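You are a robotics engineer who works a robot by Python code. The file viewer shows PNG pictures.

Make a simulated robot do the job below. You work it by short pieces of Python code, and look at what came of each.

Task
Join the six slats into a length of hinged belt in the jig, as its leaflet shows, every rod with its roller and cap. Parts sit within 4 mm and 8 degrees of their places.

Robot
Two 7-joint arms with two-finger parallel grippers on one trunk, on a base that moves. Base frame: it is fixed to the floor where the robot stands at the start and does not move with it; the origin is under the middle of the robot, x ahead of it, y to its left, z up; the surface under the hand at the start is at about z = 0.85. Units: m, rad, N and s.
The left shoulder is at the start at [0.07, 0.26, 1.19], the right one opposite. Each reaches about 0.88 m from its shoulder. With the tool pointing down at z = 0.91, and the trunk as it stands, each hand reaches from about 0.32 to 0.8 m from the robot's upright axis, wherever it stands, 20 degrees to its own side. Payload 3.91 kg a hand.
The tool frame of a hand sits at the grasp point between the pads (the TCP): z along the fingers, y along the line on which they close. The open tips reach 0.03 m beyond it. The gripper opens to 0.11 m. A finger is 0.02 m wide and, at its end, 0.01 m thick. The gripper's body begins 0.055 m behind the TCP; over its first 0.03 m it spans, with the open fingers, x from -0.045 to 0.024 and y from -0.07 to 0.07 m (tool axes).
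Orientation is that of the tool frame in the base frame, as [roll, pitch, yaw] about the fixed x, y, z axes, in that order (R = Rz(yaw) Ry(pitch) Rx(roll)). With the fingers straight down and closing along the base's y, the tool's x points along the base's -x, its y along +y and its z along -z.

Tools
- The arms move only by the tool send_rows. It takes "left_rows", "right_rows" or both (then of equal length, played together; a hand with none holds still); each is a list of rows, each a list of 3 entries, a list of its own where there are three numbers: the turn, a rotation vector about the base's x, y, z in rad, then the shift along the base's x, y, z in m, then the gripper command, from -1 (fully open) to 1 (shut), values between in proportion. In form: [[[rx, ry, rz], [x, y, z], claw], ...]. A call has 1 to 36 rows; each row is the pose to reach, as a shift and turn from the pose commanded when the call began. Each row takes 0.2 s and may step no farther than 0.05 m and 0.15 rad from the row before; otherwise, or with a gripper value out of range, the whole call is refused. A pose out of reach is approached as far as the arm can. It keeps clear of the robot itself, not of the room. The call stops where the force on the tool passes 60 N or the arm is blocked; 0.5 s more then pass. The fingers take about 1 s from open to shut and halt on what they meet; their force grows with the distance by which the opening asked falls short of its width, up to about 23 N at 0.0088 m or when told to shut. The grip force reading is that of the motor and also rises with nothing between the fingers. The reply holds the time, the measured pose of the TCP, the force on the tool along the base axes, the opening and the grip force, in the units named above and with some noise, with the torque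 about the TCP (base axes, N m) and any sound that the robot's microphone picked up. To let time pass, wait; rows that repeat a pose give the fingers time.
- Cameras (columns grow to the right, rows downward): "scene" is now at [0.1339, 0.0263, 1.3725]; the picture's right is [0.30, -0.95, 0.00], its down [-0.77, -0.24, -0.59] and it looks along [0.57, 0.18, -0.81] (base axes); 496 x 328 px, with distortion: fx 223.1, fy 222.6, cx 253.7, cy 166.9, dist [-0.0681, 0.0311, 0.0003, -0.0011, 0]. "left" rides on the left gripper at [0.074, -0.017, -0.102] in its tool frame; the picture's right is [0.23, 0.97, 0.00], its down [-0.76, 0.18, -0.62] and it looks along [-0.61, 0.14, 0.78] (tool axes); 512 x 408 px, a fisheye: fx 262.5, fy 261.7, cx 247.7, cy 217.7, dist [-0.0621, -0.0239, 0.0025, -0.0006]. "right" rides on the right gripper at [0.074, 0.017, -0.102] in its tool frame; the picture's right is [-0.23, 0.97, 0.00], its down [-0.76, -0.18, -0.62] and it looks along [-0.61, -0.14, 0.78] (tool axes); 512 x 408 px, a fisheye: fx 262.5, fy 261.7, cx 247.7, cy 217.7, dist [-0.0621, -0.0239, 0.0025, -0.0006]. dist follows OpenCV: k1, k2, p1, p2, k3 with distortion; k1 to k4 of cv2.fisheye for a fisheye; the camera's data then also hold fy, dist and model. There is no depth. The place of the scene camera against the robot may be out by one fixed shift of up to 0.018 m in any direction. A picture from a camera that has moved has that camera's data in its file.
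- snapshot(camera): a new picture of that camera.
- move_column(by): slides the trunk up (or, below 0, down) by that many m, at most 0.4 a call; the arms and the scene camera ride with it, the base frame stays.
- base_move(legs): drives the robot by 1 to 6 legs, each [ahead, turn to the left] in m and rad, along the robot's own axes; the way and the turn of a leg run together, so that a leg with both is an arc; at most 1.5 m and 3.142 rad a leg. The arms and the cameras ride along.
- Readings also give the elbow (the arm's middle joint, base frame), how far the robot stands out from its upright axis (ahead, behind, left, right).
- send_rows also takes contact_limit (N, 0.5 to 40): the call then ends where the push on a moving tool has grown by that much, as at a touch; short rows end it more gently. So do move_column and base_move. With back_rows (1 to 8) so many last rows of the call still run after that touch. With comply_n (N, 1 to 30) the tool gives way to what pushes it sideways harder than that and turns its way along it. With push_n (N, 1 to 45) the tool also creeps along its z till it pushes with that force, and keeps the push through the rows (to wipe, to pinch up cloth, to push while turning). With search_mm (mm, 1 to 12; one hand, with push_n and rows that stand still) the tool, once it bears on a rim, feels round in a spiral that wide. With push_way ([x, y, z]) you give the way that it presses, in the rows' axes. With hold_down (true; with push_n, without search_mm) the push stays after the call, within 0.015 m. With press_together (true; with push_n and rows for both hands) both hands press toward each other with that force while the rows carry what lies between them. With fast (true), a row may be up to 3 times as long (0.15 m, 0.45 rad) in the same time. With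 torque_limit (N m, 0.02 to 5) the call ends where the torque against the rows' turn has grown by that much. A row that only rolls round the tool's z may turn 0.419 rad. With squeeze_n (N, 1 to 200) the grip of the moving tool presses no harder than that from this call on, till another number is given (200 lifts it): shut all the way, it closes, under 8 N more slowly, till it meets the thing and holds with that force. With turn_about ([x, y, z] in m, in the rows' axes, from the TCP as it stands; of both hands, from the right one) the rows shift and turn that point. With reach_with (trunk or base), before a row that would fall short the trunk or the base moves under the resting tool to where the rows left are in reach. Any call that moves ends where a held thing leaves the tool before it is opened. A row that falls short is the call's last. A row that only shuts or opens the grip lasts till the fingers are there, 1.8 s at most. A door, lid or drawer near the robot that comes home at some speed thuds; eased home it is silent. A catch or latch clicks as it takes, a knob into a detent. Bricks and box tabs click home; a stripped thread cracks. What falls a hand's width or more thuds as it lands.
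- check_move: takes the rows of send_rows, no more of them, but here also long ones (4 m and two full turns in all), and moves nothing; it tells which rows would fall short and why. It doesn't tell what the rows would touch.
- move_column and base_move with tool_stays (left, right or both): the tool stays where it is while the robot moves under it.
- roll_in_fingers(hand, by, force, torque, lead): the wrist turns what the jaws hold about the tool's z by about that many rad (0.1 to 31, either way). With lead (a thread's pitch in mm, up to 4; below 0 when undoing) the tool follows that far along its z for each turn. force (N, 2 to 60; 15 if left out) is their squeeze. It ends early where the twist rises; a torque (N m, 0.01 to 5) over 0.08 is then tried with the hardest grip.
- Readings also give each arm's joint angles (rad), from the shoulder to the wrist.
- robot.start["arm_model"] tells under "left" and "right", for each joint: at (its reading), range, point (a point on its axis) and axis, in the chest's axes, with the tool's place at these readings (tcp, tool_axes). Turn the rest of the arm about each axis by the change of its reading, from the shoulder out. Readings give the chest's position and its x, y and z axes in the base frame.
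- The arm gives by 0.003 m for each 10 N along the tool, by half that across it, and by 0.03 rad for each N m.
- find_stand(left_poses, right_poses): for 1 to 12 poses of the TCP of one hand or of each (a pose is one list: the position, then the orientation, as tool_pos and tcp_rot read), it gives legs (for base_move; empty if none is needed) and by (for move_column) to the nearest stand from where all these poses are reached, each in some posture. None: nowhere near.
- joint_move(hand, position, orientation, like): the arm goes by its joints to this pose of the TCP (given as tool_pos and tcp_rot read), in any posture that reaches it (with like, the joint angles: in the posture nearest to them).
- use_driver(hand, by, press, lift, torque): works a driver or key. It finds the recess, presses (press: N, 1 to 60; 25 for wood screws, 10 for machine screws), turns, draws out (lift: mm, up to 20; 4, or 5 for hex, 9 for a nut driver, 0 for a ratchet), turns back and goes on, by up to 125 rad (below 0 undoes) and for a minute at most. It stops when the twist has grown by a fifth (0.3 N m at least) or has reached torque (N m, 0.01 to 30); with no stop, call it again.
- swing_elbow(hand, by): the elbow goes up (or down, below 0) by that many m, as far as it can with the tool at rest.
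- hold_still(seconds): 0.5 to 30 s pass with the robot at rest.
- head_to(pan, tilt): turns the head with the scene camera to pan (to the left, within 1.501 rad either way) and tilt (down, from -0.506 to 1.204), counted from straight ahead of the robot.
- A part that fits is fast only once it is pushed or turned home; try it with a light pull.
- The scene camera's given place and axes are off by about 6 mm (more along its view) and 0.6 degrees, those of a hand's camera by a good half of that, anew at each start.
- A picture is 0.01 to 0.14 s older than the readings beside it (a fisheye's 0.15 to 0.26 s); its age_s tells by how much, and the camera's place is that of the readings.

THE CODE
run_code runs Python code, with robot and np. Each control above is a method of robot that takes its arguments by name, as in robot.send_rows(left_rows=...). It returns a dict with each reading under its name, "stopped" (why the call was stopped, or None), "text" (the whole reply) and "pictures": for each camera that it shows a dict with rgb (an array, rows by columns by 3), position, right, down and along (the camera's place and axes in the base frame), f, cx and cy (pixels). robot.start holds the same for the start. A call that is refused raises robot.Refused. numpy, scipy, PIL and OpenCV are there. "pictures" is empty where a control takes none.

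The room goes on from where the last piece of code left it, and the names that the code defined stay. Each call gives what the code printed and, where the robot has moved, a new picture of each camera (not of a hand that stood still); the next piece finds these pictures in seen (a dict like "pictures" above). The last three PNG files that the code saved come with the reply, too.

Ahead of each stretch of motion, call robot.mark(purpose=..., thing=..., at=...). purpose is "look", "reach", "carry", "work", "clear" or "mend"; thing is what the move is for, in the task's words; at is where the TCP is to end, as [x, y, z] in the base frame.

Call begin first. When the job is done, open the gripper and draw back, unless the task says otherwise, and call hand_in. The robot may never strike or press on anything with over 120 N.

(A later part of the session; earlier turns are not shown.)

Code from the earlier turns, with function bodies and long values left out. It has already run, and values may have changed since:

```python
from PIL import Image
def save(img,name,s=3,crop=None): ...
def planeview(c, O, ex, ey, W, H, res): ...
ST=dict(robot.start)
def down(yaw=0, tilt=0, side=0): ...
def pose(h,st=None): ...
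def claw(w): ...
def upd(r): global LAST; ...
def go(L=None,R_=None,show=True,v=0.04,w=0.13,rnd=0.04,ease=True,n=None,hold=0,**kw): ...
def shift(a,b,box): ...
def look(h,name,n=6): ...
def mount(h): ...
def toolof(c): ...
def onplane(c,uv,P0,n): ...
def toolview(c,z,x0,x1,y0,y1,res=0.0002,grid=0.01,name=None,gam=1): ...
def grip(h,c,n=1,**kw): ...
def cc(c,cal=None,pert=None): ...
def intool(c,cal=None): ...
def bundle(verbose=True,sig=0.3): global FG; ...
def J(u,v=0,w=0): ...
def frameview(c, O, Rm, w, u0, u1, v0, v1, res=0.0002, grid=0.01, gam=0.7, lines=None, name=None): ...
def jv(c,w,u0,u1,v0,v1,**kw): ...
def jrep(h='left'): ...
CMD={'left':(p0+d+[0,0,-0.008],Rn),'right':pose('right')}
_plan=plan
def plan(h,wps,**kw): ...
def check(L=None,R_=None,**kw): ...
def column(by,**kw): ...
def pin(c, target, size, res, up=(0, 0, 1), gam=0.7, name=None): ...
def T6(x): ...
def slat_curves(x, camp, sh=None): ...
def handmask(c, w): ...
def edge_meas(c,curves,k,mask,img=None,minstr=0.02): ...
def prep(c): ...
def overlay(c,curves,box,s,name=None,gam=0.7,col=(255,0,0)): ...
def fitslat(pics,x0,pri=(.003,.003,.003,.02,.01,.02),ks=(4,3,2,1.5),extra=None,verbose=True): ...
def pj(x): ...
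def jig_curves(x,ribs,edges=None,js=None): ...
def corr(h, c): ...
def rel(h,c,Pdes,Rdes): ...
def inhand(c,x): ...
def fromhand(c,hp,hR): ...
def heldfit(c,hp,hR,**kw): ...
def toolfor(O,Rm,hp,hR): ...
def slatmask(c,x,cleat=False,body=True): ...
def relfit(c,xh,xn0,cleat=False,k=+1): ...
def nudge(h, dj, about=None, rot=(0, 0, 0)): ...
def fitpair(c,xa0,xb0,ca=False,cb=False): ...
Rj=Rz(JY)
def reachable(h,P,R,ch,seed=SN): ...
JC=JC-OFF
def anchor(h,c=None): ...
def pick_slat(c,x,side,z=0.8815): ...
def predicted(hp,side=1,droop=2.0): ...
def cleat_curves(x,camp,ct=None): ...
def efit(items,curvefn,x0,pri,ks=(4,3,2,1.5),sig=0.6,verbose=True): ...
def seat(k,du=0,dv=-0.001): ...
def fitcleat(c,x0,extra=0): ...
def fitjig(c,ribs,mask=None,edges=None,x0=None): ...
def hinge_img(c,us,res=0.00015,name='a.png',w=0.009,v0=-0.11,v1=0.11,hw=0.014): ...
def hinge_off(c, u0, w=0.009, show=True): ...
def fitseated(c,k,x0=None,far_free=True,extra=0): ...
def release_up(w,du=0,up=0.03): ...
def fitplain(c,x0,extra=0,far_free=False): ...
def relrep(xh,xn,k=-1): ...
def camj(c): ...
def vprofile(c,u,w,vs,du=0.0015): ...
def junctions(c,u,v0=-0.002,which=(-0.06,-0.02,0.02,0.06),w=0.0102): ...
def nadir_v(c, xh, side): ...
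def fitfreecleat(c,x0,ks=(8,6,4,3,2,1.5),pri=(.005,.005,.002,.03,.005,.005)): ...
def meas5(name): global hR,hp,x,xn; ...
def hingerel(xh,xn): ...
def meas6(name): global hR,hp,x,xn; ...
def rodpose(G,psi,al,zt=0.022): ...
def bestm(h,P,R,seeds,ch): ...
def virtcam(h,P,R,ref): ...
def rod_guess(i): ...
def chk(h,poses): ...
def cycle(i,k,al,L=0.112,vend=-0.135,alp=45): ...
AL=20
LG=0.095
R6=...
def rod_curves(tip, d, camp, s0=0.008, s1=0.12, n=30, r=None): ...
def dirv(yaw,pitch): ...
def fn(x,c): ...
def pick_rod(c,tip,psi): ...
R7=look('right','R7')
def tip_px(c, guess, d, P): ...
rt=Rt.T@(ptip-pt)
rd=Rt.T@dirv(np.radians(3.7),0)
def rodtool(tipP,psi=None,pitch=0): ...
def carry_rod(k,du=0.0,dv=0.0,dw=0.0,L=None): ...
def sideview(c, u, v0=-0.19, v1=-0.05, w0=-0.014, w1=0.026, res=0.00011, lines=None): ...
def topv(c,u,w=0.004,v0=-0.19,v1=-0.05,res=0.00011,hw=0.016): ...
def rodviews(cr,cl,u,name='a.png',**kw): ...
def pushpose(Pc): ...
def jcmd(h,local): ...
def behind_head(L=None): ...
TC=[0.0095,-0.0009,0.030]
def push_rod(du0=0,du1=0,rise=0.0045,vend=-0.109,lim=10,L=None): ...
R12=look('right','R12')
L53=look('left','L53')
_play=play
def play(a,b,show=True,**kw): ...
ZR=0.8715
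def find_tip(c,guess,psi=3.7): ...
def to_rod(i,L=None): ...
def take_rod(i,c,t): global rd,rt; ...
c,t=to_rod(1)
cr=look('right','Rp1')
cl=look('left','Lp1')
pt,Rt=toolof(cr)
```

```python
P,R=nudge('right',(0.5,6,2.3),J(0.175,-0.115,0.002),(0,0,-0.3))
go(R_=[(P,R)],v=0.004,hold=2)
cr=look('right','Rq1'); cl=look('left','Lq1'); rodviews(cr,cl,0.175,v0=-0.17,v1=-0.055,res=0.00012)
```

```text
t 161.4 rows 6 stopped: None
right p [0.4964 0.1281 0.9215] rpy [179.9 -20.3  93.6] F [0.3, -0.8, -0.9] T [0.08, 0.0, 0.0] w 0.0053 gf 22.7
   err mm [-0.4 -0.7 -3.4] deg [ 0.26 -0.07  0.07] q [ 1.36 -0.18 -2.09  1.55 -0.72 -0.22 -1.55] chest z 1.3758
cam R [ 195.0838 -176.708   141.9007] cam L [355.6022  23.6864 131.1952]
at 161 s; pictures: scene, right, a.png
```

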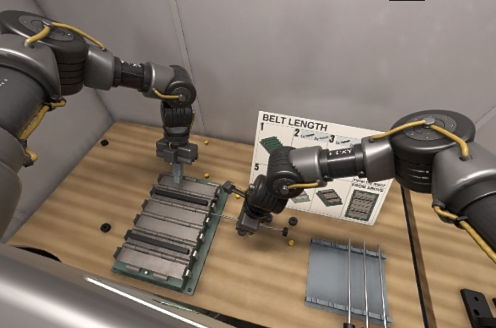

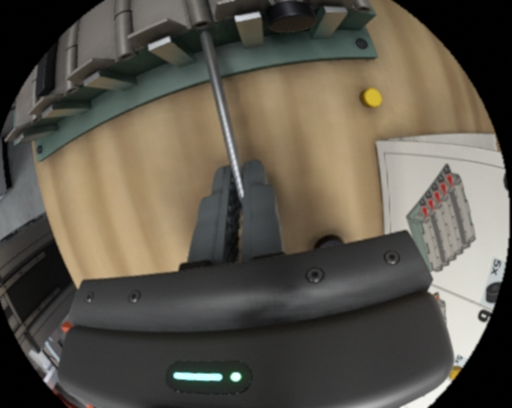

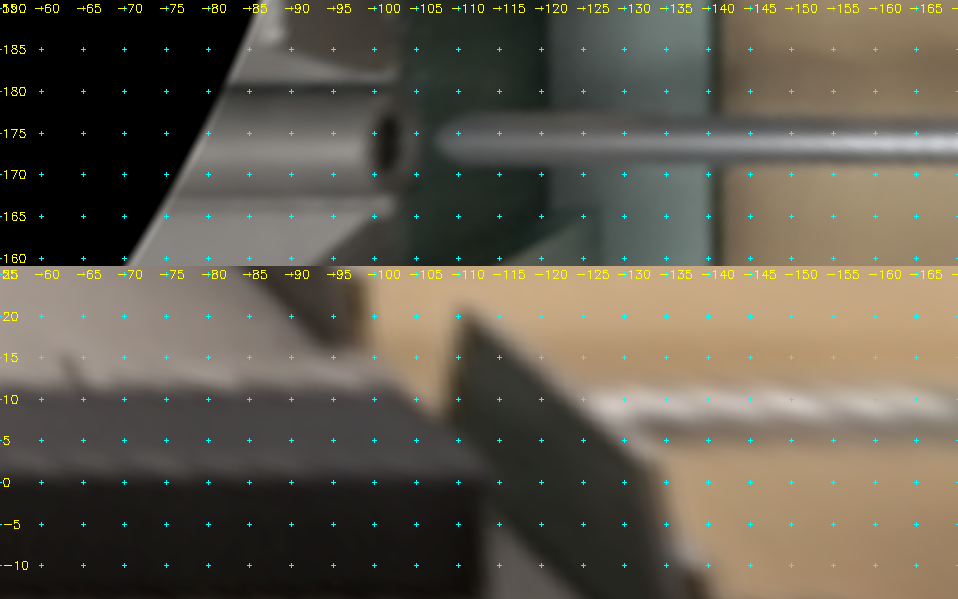

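```python
def behind_head():
    t=jcmd('right',rt); u,w=t[0],t[2]-0.003; vh=t[1]-0.226-0.009
    p,R=CMD['right']; c0=claw(0.016)
    tr=[(p+[0,0,0.0005],R,c0)]*2
    w1=pushpose(J(u,vh+0.04,w+0.043)); w2=pushpose(J(u,vh-0.012,w+0.035)); w3=pushpose(J(u+0.001,vh-0.012,w-0.0005))
    tr+=_plan('right',[(p+Rj@[0,-0.01,0.022],R,c0),(*w1,claw(0.003)),(*w2,claw(0.003)),(*w3,claw(0.003))],p0=tr[-1][0],R0=R,c0=c0,v=0.03,w=0.12,rnd=0.008)
    play(None,tr); return u,w,vh
def insert_rod(k,du,dw,dist,nm):
    robot.mark(purpose='work',thing=nm+', into its hinge',at=(CMD['right'][0]+Rj@[0,dist/1000,0]).tolist())
    P1,R=nudge('right',(du,2,dw)); P2,_=nudge('right',(du,dist,dw))
    go(R_=[(P1,R),(P2,R)],v=0.005,rnd=0.002,contact_limit=9)
    if LAST['stopped']: return False
    robot.mark(purpose='reach',thing='head of the '+nm,at=pushpose(J(0.025+0.05*k,-0.28,0.001))[0].tolist())
    behind_head()
    robot.mark(purpose='work',thing=nm+', pushed home',at=pushpose(J(0.025+0.05*k,-0.114,0.003))[0].tolist())
    push_rod(0,-0.001,rise=0.003,vend=-0.107); return True
ok=insert_rod(3,-0.5,-0.3,76,'second rod')
cr=look('right','Re1'); jv(cr,0.004,0.11,0.26,-0.135,0.03,res=0.0002,name='a.png')
```

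```text
t 165.2 rows 17 stopped: None
right p [0.4907 0.2036 0.9219] rpy [179.9 -20.3  93.6] F [0.6, 0.3, -1.4] T [0.1, 0.01, -0.01] w 0.0053 gf 22.9
   err mm [-0.7 -1.  -2.7] deg [ 0.26 -0.07  0.07] q [ 1.26 -0.34 -1.97  1.28 -0.84 -0.19 -1.62] chest z 1.3753
t 168.5 rows 11 stopped: None
right p [0.5036 0.0292 0.9133] rpy [-179.7  -45.1   93.5] F [-0.2, -0.5, -0.6] T [-0.01, -0.01, 0.03] w 0.0039 gf 0.1
   err mm [ 0.2 -2.4 -4.5] deg [0.08 0.23 0.03] q [ 1.12  0.36 -1.97  1.76 -0.32 -0.18 -2.12] chest z 1.3753
t 176.2 rows 29 stopped: stopped in row 29 (right hand): the force on the tool changed by as much as was asked; the commanded pose now 
right p [0.4928 0.1953 0.9174] rpy [-179.9  -44.7   93.6] F [0.8, -2.0, -0.1] T [-0.06, -0.02, -0.03] w 0.004 gf 0.4
   err mm [ 1.4 -6.9 -3.4] deg [-0.31  0.04 -0.07] q [ 1.08 -0.05 -1.9   1.45 -0.42 -0.22 -1.99] chest z 1.3757
fingertip [ 176.  -114.1    2. ]
at 176 s; pictures: scene, right, a.png
```

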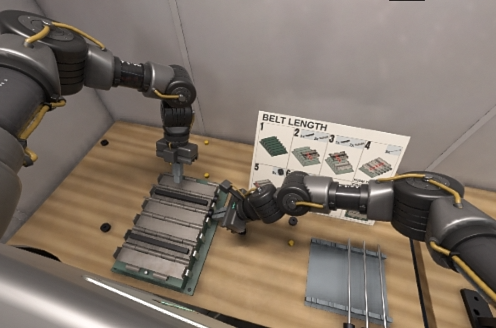

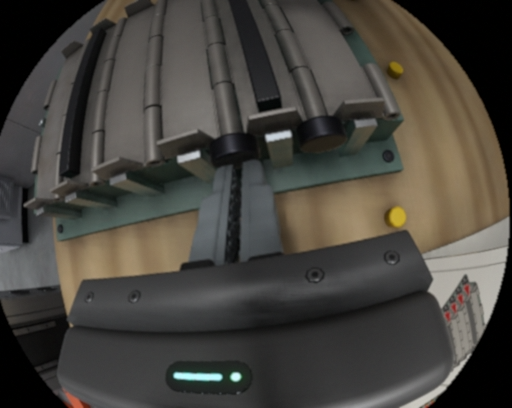

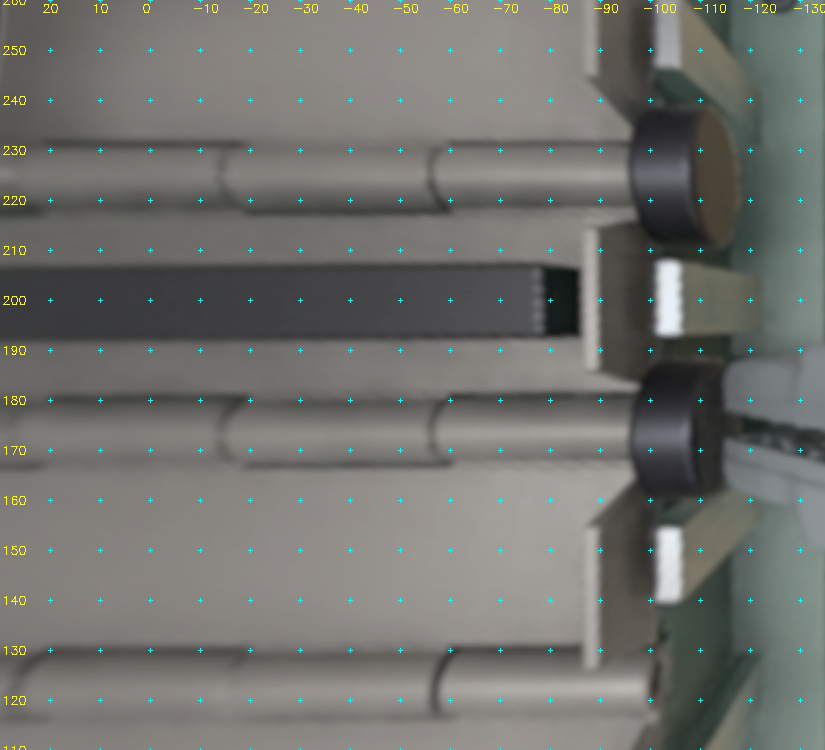

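```python
c,t=to_rod(2,L=[(J(0.16,0.015,0.07),down(181,26))]); anchor('right',c); save(c['rgb'],'a.png',2)
```

```text
15 rows: every row is in reach
t 179.9 rows 17 stopped: None
left p [0.4647 0.351  0.973 ] rpy [-179.9   25.7    1. ] F [0.5, -0.7, -0.2] T [-0.01, -0.03, 0.03] w 0.0 gf 18.4
   err mm [-1.1  0.2  2.2] deg [ 0.09 -0.27 -0.01] q [ 1.5   0.81 -2.1   1.89 -1.25  0.17 -0.51] chest z 1.3776
right p [ 0.4531 -0.1974  0.9189] rpy [-180.   -19.9    3.8] F [0.5, 0.2, -0.1] T [-0.03, -0.01, 0.01] w 0.0213 gf 0.0
   err mm [-1.2  0.5 -3.3] deg [0.02 0.12 0.15] q [ 1.32  0.32 -2.31  2.27 -1.18 -1.03  0.32] chest z 1.3776
tip [ 0.5565 -0.1902  0.8715] [-0.1  1.1  0. ]
at 180 s; pictures: scene, right, left, a.png
```

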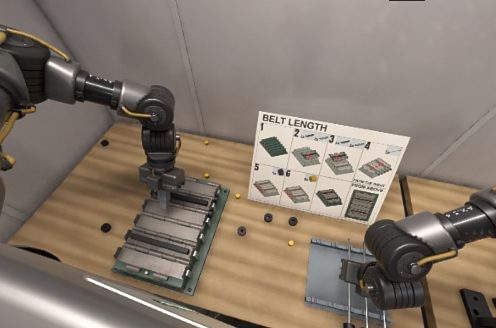

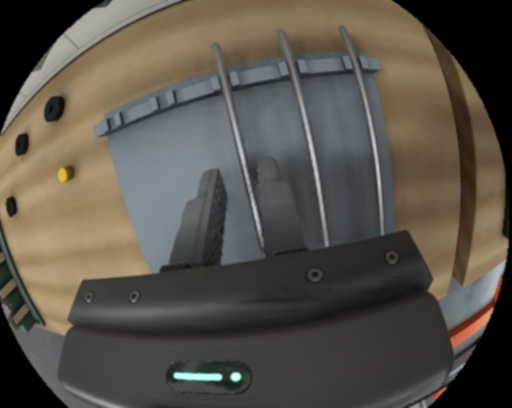

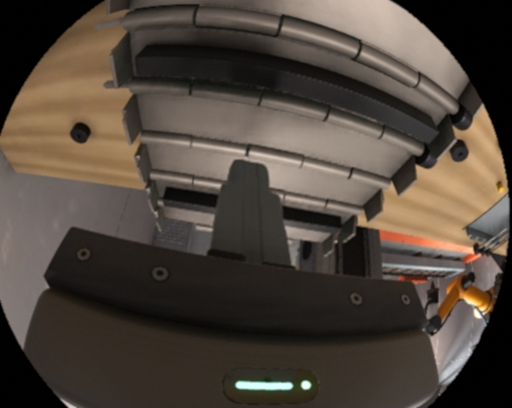

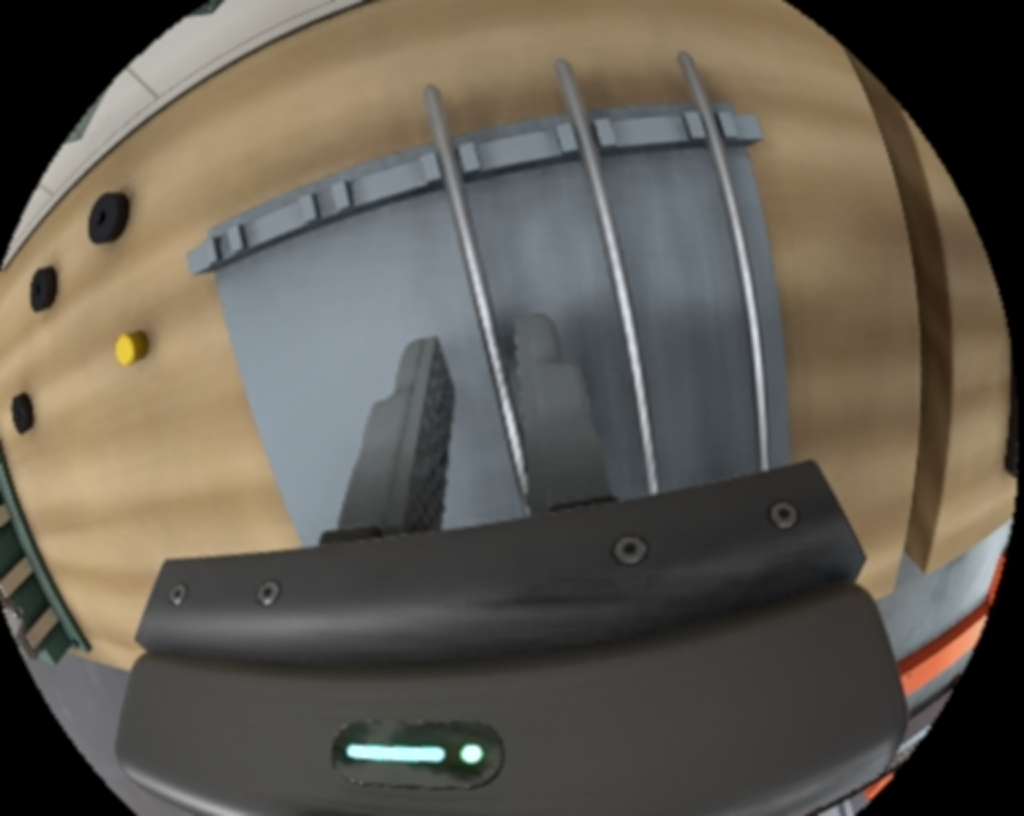

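```python
def take_rod(i,c,t,dy=-0.0013):
    global rt,rd
    pick_rod(c,t+[0,dy,0],3.7); c2=look('right','Rg%d'%i); t2=find_tip(c2,t); pt,Rt=toolof(c2)
    rt=Rt.T@(t2-pt); rd=Rt.T@dirv(np.radians(3.7),0); print('tip in hand',rt*1000)
take_rod(2,c,t)
```

```text
t 181.2 rows 4 stopped: None
right p [ 0.454  -0.1984  0.8938] rpy [179.9 -19.8   3.8] F [0.2, 0.1, 0.7] T [-0.03, -0.03, 0.0] w 0.0178 gf 0.0
   err mm [ 0.2 -0.4  1.2] deg [-0.15  0.17  0.09] q [ 1.22  0.4  -2.22  2.2  -1.14 -1.05  0.14] chest z 1.3762
t 182.0 stopped None
right p [ 0.4543 -0.1991  0.894 ] rpy [179.7 -19.8   3.9] F [0.9, -1.4, 0.9] T [-0.05, 0.0, 0.03] w 0.0054 gf 24.0
tip in hand [89.2855 -1.6164 56.0223]
at 182 s; pictures: scene, right
```

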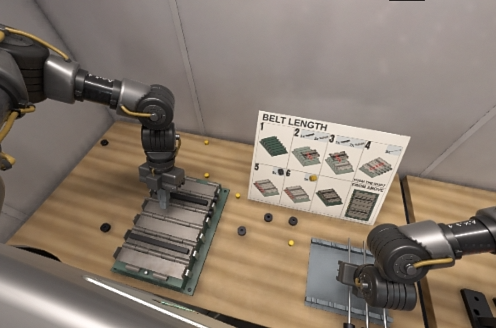

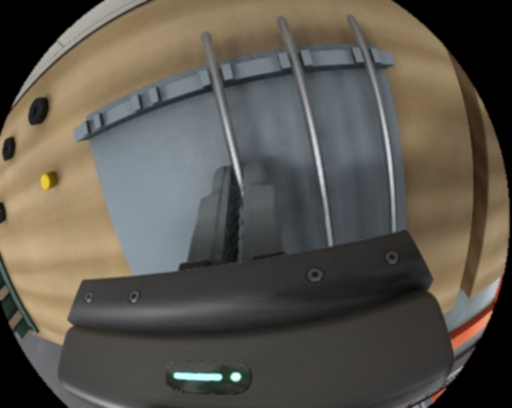

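```python
robot.mark(purpose='carry',thing='third rod, to the middle hinge',at=rodtool(J(0.125,-0.113,0.004))[0].tolist())
carry_rod(2,du=0,dv=0.002,dw=0.0)
cr=look('right','Ri2a'); cl=look('left','Li2a'); rodviews(cr,cl,0.125)
```

```text
16 rows: every row is in reach
t 186.0 rows 18 stopped: None
right p [0.4485 0.1179 0.9265] rpy [-180.   -19.8   93.7] F [0.0, 0.2, -0.9] T [0.08, 0.05, 0.01] w 0.0053 gf 22.5
   err mm [ 0.7 -0.2 -0.7] deg [-0.02  0.03 -0.23] q [ 1.26 -0.13 -1.97  1.69 -0.88 -0.39 -1.51] chest z 1.3764
cam R [ 148.7666 -181.7258  145.9057] cam L [264.7439  25.7574 131.2993]
at 186 s; pictures: scene, right, a.png
```

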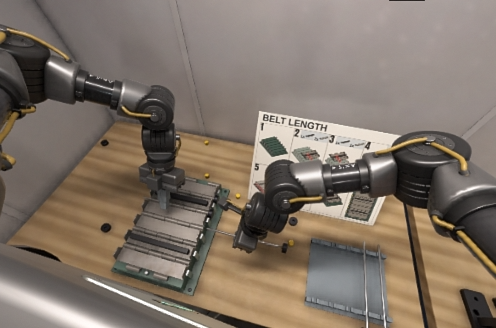

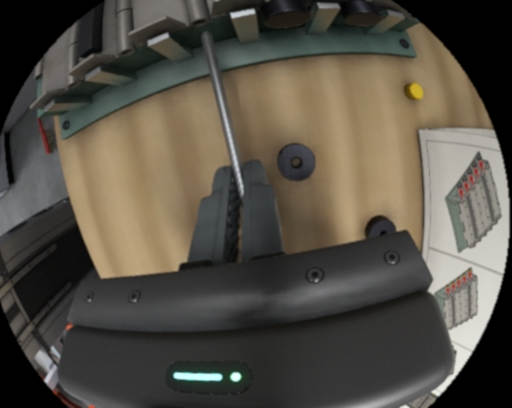

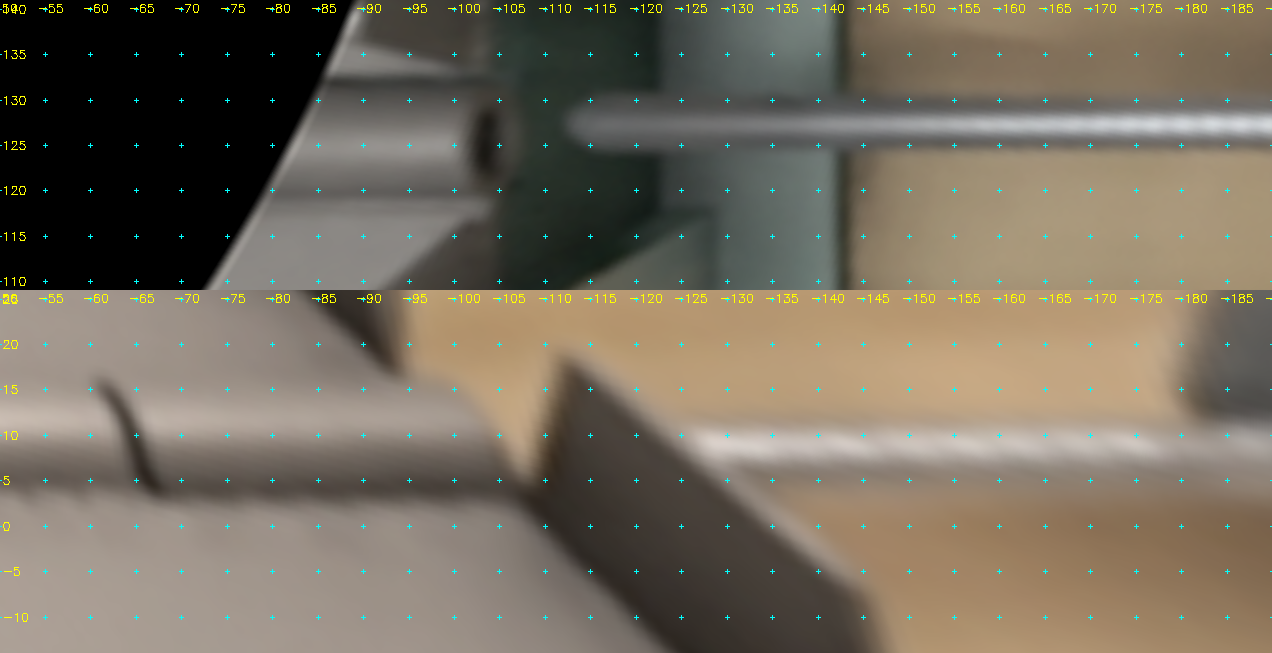

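```python
P,R=nudge('right',(-2.1,6,-2.2)); go(R_=[(P,R)],v=0.004,hold=2)
cr=look('right','Ri2b'); cl=look('left','Li2b'); rodviews(cr,cl,0.125)
```

```text
t 187.4 rows 6 stopped: None
right p [0.4462 0.1244 0.9262] rpy [-180.   -19.8   93.7] F [0.1, -0.3, -1.2] T [0.11, 0.0, 0.0] w 0.0053 gf 23.5
   err mm [0.9 0.4 1.2] deg [-0.02  0.03 -0.23] q [ 1.26 -0.15 -1.97  1.68 -0.88 -0.39 -1.5 ] chest z 1.3765
cam R [ 146.7667 -176.9893  145.604 ] cam L [264.7373  25.6578 131.2988]
at 187 s; pictures: scene, right, a.png
```

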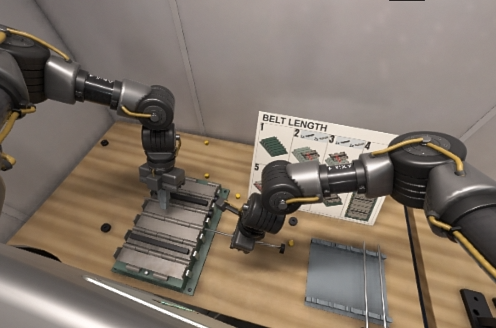

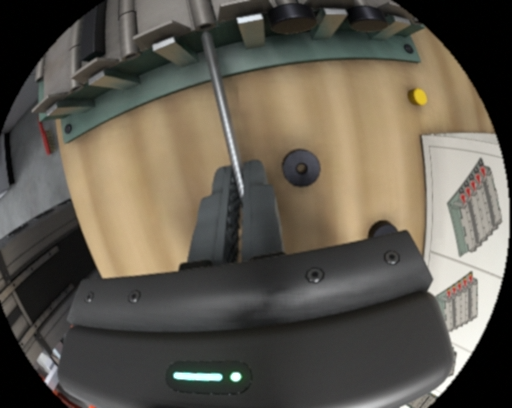

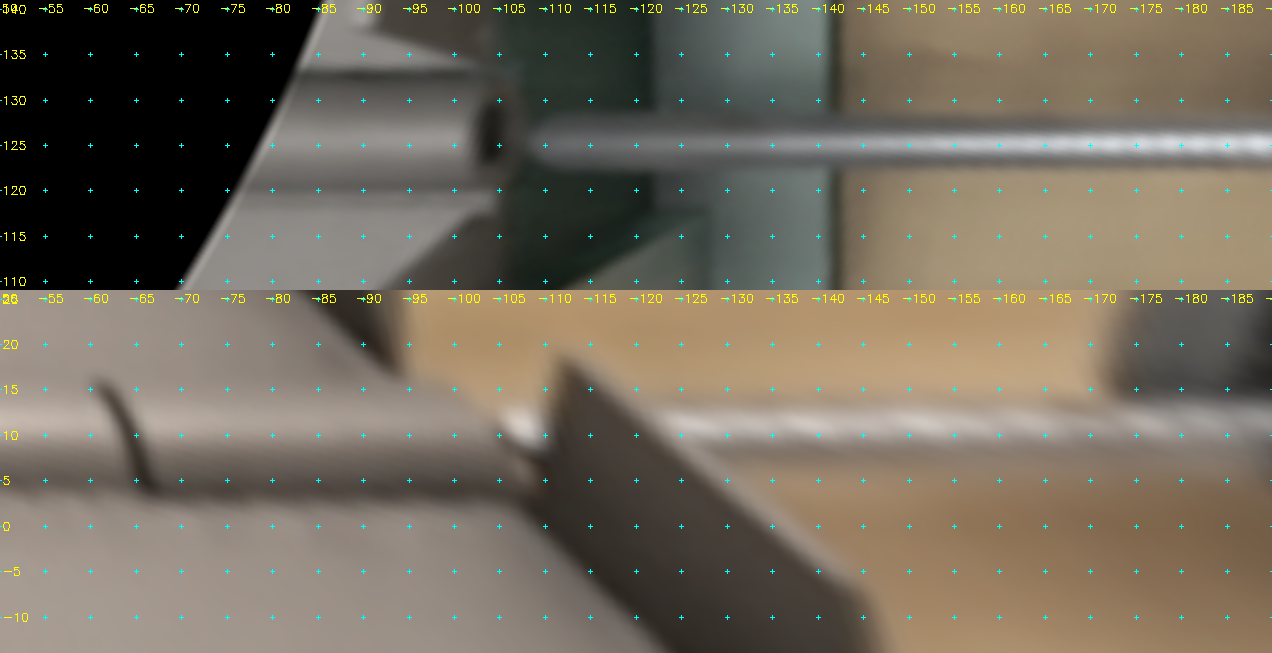

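```python
P,R=nudge('right',(0.4,1,-2.2)); go(R_=[(P,R)],v=0.004,hold=2)
cr=look('right','Ri2c'); cl=look('left','Li2c'); rodviews(cr,cl,0.125)
```

```text
t 188.5 rows 5 stopped: None
right p [0.4465 0.1257 0.9231] rpy [-180.   -19.8   93.7] F [0.0, -0.3, -0.7] T [0.11, 0.01, 0.0] w 0.0053 gf 22.9
   err mm [0.8 0.7 0.3] deg [-0.02  0.03 -0.23] q [ 1.25 -0.15 -1.98  1.67 -0.88 -0.39 -1.51] chest z 1.3765
cam R [ 145.2041 -174.7871  143.003 ] cam L [264.7373  25.6578 131.2988]
at 189 s; pictures: scene, a.png
```

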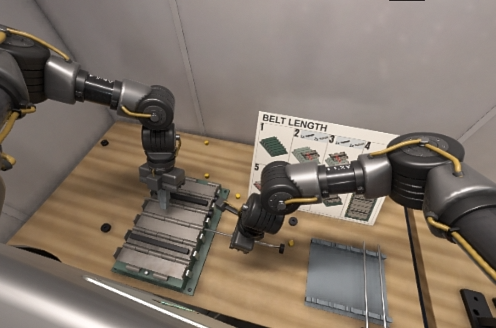

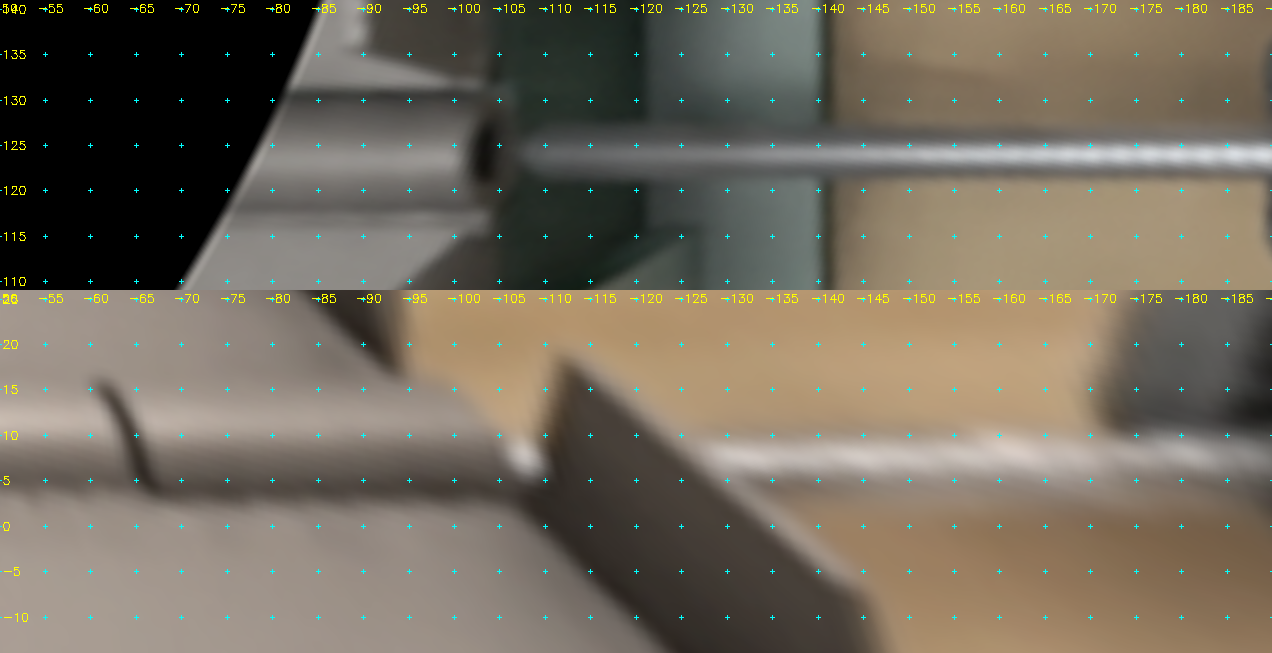

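```python
ok=insert_rod(2,0,0.4,73,'third rod'); print(ok, LAST['stopped'])
```

```text
t 192.3 rows 17 stopped: None
right p [0.4434 0.1977 0.9233] rpy [-179.9  -20.2   93.9] F [1.2, -1.2, -0.6] T [0.07, 0.01, 0.01] w 0.0053 gf 22.8
   err mm [ 2.5 -0.2  0.1] deg [ 0.37  0.16 -0.02] q [ 1.23 -0.33 -1.96  1.44 -0.89 -0.31 -1.53] chest z 1.3765
t 195.1 rows 11 stopped: None
right p [0.4537 0.0262 0.9121] rpy [179.8 -44.9  94. ] F [-0.4, -0.1, 0.8] T [0.01, -0.04, 0.02] w 0.0019 gf 0.1
   err mm [ 1.8 -0.1  0.3] deg [-0.13 -0.15  0.12] q [ 1.07  0.39 -2.    1.89 -0.29 -0.32 -2.15] chest z 1.3755
t 202.8 rows 29 stopped: stopped in row 29 (right hand): the force on the tool changed by as much as was asked; the commanded pose now 
right p [0.4412 0.1901 0.916 ] rpy [179.7 -44.8  93.8] F [0.4, -2.1, -0.7] T [-0.01, 0.01, -0.02] w 0.002 gf 0.4
   err mm [ 1.4 -8.8  1.2] deg [-0.18 -0.2  -0.09] q [ 1.03 -0.03 -1.92  1.6  -0.39 -0.38 -1.98] chest z 1.3752
fingertip [ 124.3 -115.9    0.6]
True stopped in row 29 (right hand): the force on the tool changed by as much as was asked; the commanded pose now lies on the row's line, as far along as the tool got
at 203 s; pictures: scene, right
```

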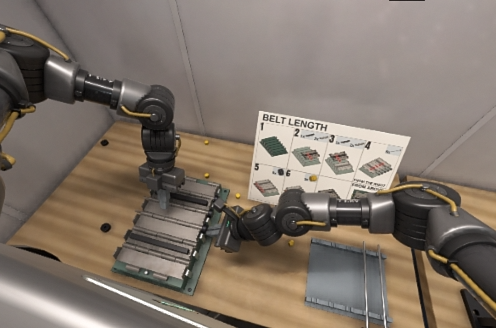

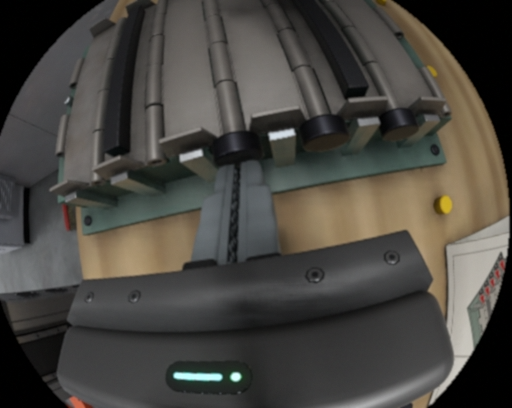

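```python
cr=look('right','Ri2d'); cl=look('left','Li2d')
a=jv(cl,0.004,0.0,0.25,0.06,0.16,res=0.0003); b=jv(cr,0.017,0.0,0.25,-0.16,-0.06,res=0.0003)
Image.fromarray(np.hstack([a,b])).save('a.png'); save(cl['rgb'],'b.png',2)
```

```text
at 203 s; pictures: a.png, b.png
```

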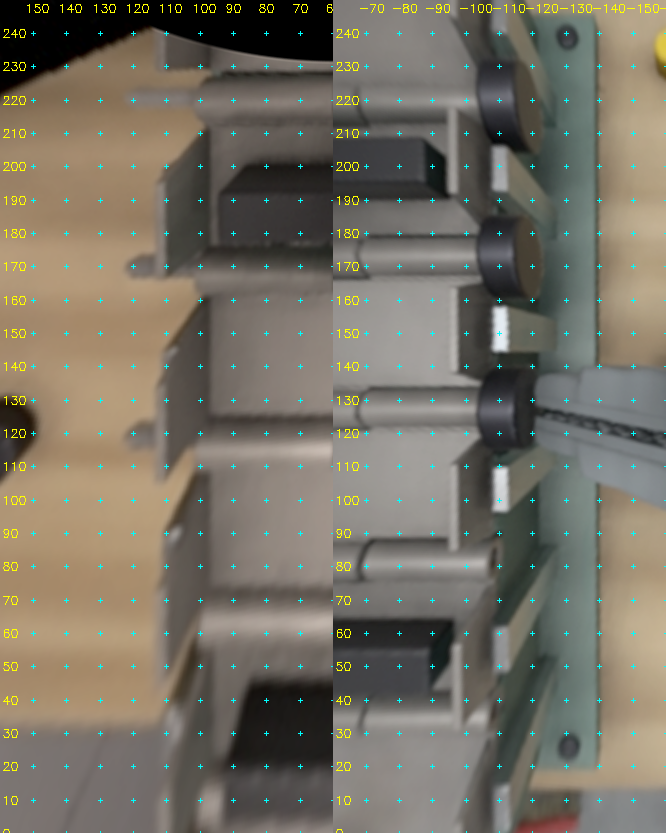

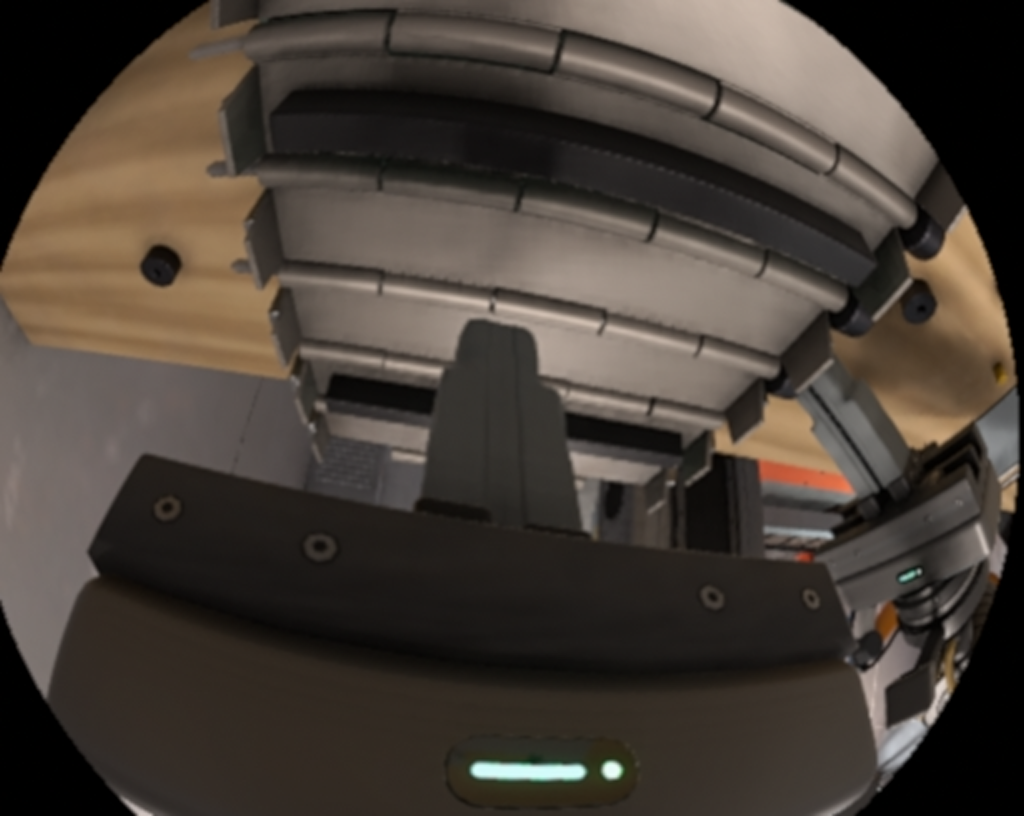

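```python
anchor('right')
c,t=to_rod(3,L=[(J(0.08,0.015,0.07),down(181,26))]); anchor('right',c)
```

```text
15 rows: every row is in reach
t 206.7 rows 17 stopped: None
left p [0.3841 0.3464 0.972 ] rpy [-179.9   25.7    0.9] F [0.3, -0.5, 0.0] T [0.03, -0.01, 0.0] w 0.0 gf 18.4
   err mm [-1.9  0.8  1.2] deg [ 0.09 -0.27 -0.12] q [ 1.44  0.91 -2.1   2.17 -1.23  0.01 -0.35] chest z 1.3775
right p [ 0.4579 -0.2392  0.9206] rpy [-179.9  -19.9    3.9] F [-0.3, 0.3, 0.5] T [-0.03, 0.0, 0.0] w 0.0212 gf 0.0
   err mm [ 0.7  3.  -1.6] deg [0.14 0.07 0.25] q [ 1.25  0.59 -2.18  2.29 -1.07 -1.05 -0.05] chest z 1.3775
tip [ 0.559  -0.2347  0.8715] [-0.5  0.9  0. ]
at 207 s; pictures: scene, right, left
```

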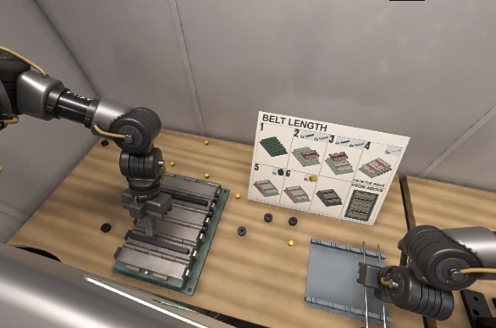

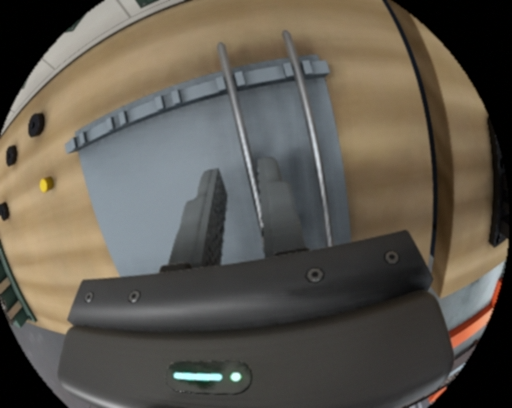

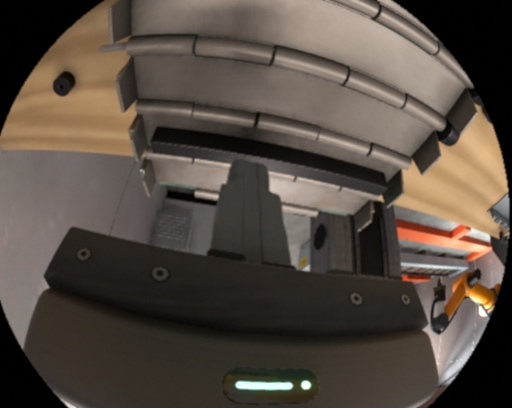

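```python
take_rod(3,c,t)
if 0.004<ST['right_grip_width']<0.0065 and 0.048<rt[2]<0.058:
    robot.mark(purpose='carry',thing='fourth rod, to the second hinge',at=rodtool(J(0.075,-0.113,0.004))[0].tolist())
    carry_rod(1,du=-0.001,dv=0.003,dw=-0.001)
    cr=look('right','Ri1a'); cl=look('left','Li1a'); rodviews(cr,cl,0.075)
```

```text
t 208.0 rows 4 stopped: None
right p [ 0.4576 -0.2438  0.8949] rpy [-179.9  -20.3    3.8] F [0.2, 0.0, 0.0] T [-0.02, 0.04, -0.01] w 0.0183 gf 0.0
   err mm [ 0.3 -1.1  2.3] deg [ 0.11 -0.33  0.17] q [ 1.16  0.67 -2.14  2.21 -0.89 -1.07 -0.32] chest z 1.3775
t 208.8 stopped None
right p [ 0.4571 -0.2436  0.8948] rpy [-179.9  -20.3    3.8] F [0.4, 0.4, 0.7] T [0.01, 0.05, 0.01] w 0.0054 gf 23.1
tip in hand [87.7025 -1.547  57.6915]
16 rows: every row is in reach
t 212.5 rows 18 stopped: None
right p [0.3975 0.1152 0.9311] rpy [-179.9  -20.6   94.2] F [-0.3, -0.1, -1.2] T [0.08, 0.01, -0.01] w 0.0053 gf 23.0
   err mm [ 0.7 -1.4  3.5] deg [0.35 0.11 0.24] q [ 1.2  -0.14 -1.94  1.83 -0.97 -0.52 -1.4 ] chest z 1.374
cam R [  97.2914 -184.3771  149.3916] cam L [183.9781  25.765  129.9068]
at 213 s; pictures: scene, right, a.png
```

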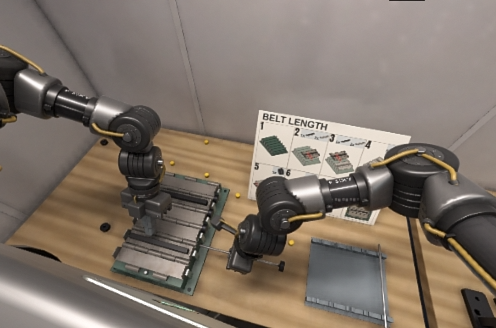

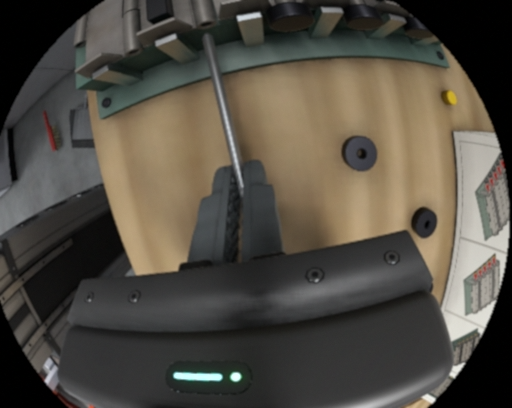

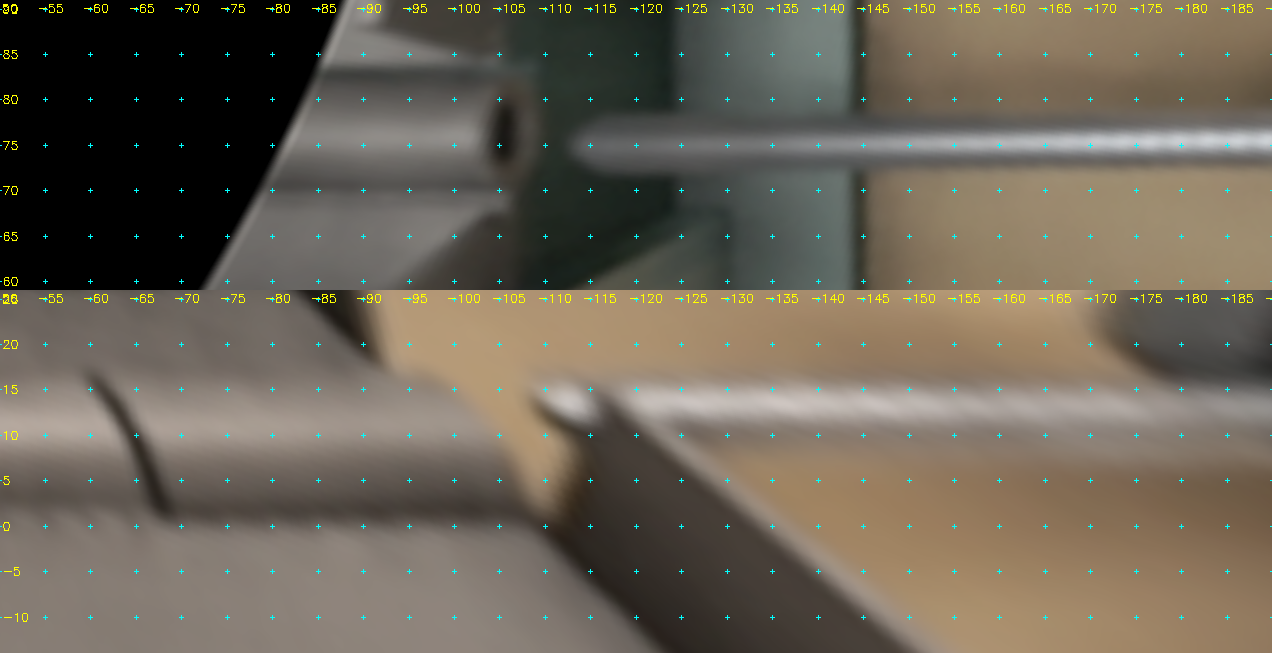

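```python
P,R=nudge('right',(0.6,6,-4.3)); go(R_=[(P,R)],v=0.004,hold=2)
cr=look('right','Ri1b'); cl=look('left','Li1b'); rodviews(cr,cl,0.075)
```

```text
t 214.0 rows 6 stopped: None
right p [0.3975 0.1213 0.9258] rpy [179.9 -20.2  94.2] F [0.2, 0.0, -1.9] T [0.04, 0.01, -0.02] w 0.0053 gf 23.0
   err mm [ 0.4 -1.4  2.5] deg [-0.03 -0.14  0.15] q [ 1.19 -0.16 -1.94  1.79 -0.97 -0.52 -1.41] chest z 1.374
cam R [  95.7733 -175.3651  144.003 ] cam L [183.9848  25.8644 129.9075]
at 214 s; pictures: scene, right, a.png
```

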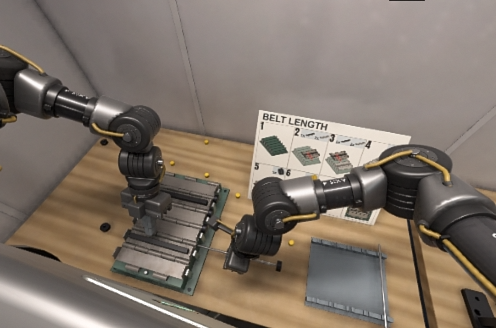

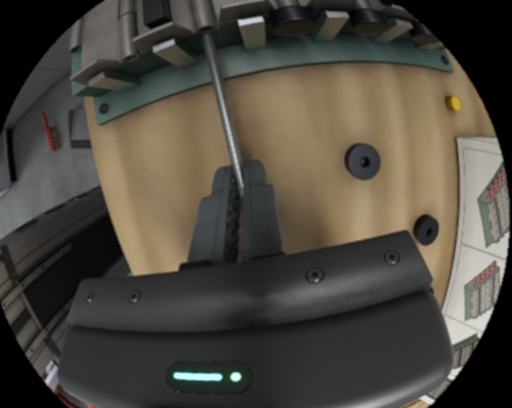

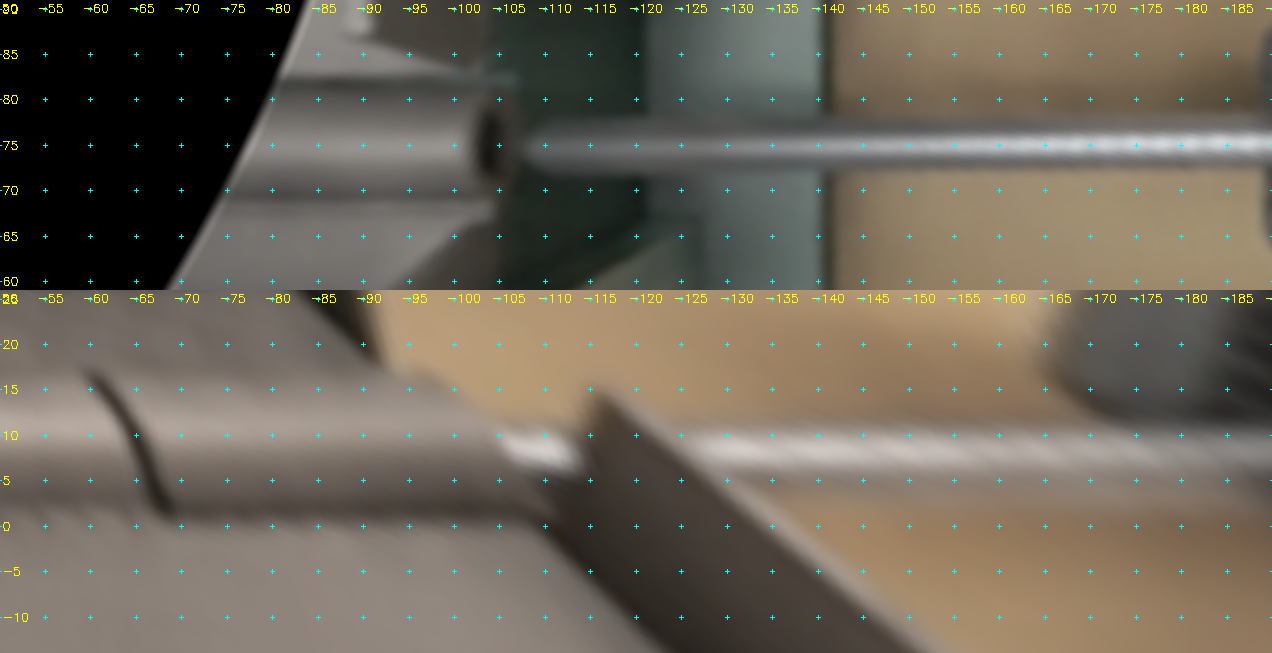

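```python
ok=insert_rod(1,0,0,73,'fourth rod'); print(ok, LAST['stopped'])
cr=look('right','Ri1d'); cl=look('left','Li1d')
a=jv(cl,0.004,0.0,0.25,0.06,0.16,res=0.0003); b=jv(cr,0.017,0.0,0.25,-0.16,-0.06,res=0.0003)
Image.fromarray(np.hstack([a,b])).save('a.png'); save(cl['rgb'],'b.png',2)
```

```text
t 217.9 rows 17 stopped: None
right p [0.3921 0.1925 0.9269] rpy [179.9 -20.2  94.3] F [-1.0, 0.0, -0.2] T [0.07, 0.0, 0.03] w 0.0053 gf 22.9
   err mm [-0.2 -3.   3.6] deg [-0.03 -0.14  0.27] q [ 1.17 -0.34 -1.92  1.56 -0.98 -0.45 -1.44] chest z 1.374
t 220.9 rows 11 stopped: None
right p [0.4031 0.0224 0.9122] rpy [-179.9  -45.    93.7] F [0.6, -0.3, -0.2] T [0.01, 0.01, 0.02] w 0.0029 gf 0.1
   err mm [-0.2 -0.7  1.7] deg [0.03 0.07 0.04] q [ 0.97  0.43 -1.96  2.01 -0.3  -0.46 -2.21] chest z 1.3757
t 228.6 rows 29 stopped: stopped in row 29 (right hand): the force on the tool changed by as much as was asked; the commanded pose now 
right p [0.3931 0.1874 0.9155] rpy [180.  -45.   93.7] F [0.4, -2.3, -0.5] T [-0.01, -0.01, 0.0] w 0.0028 gf 0.0
   err mm [ 1.9 -8.3  2. ] deg [ 0.04 -0.02 -0.05] q [ 0.93 -0.01 -1.89  1.7  -0.41 -0.52 -2.03] chest z 1.3765
fingertip [  76.  -115.4    0.2]
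True stopped in row 29 (right hand): the force on the tool changed by as much as was asked; the commanded pose now lies on the row's line, as far along as the tool got
at 229 s; pictures: scene, right, a.png, b.png
```

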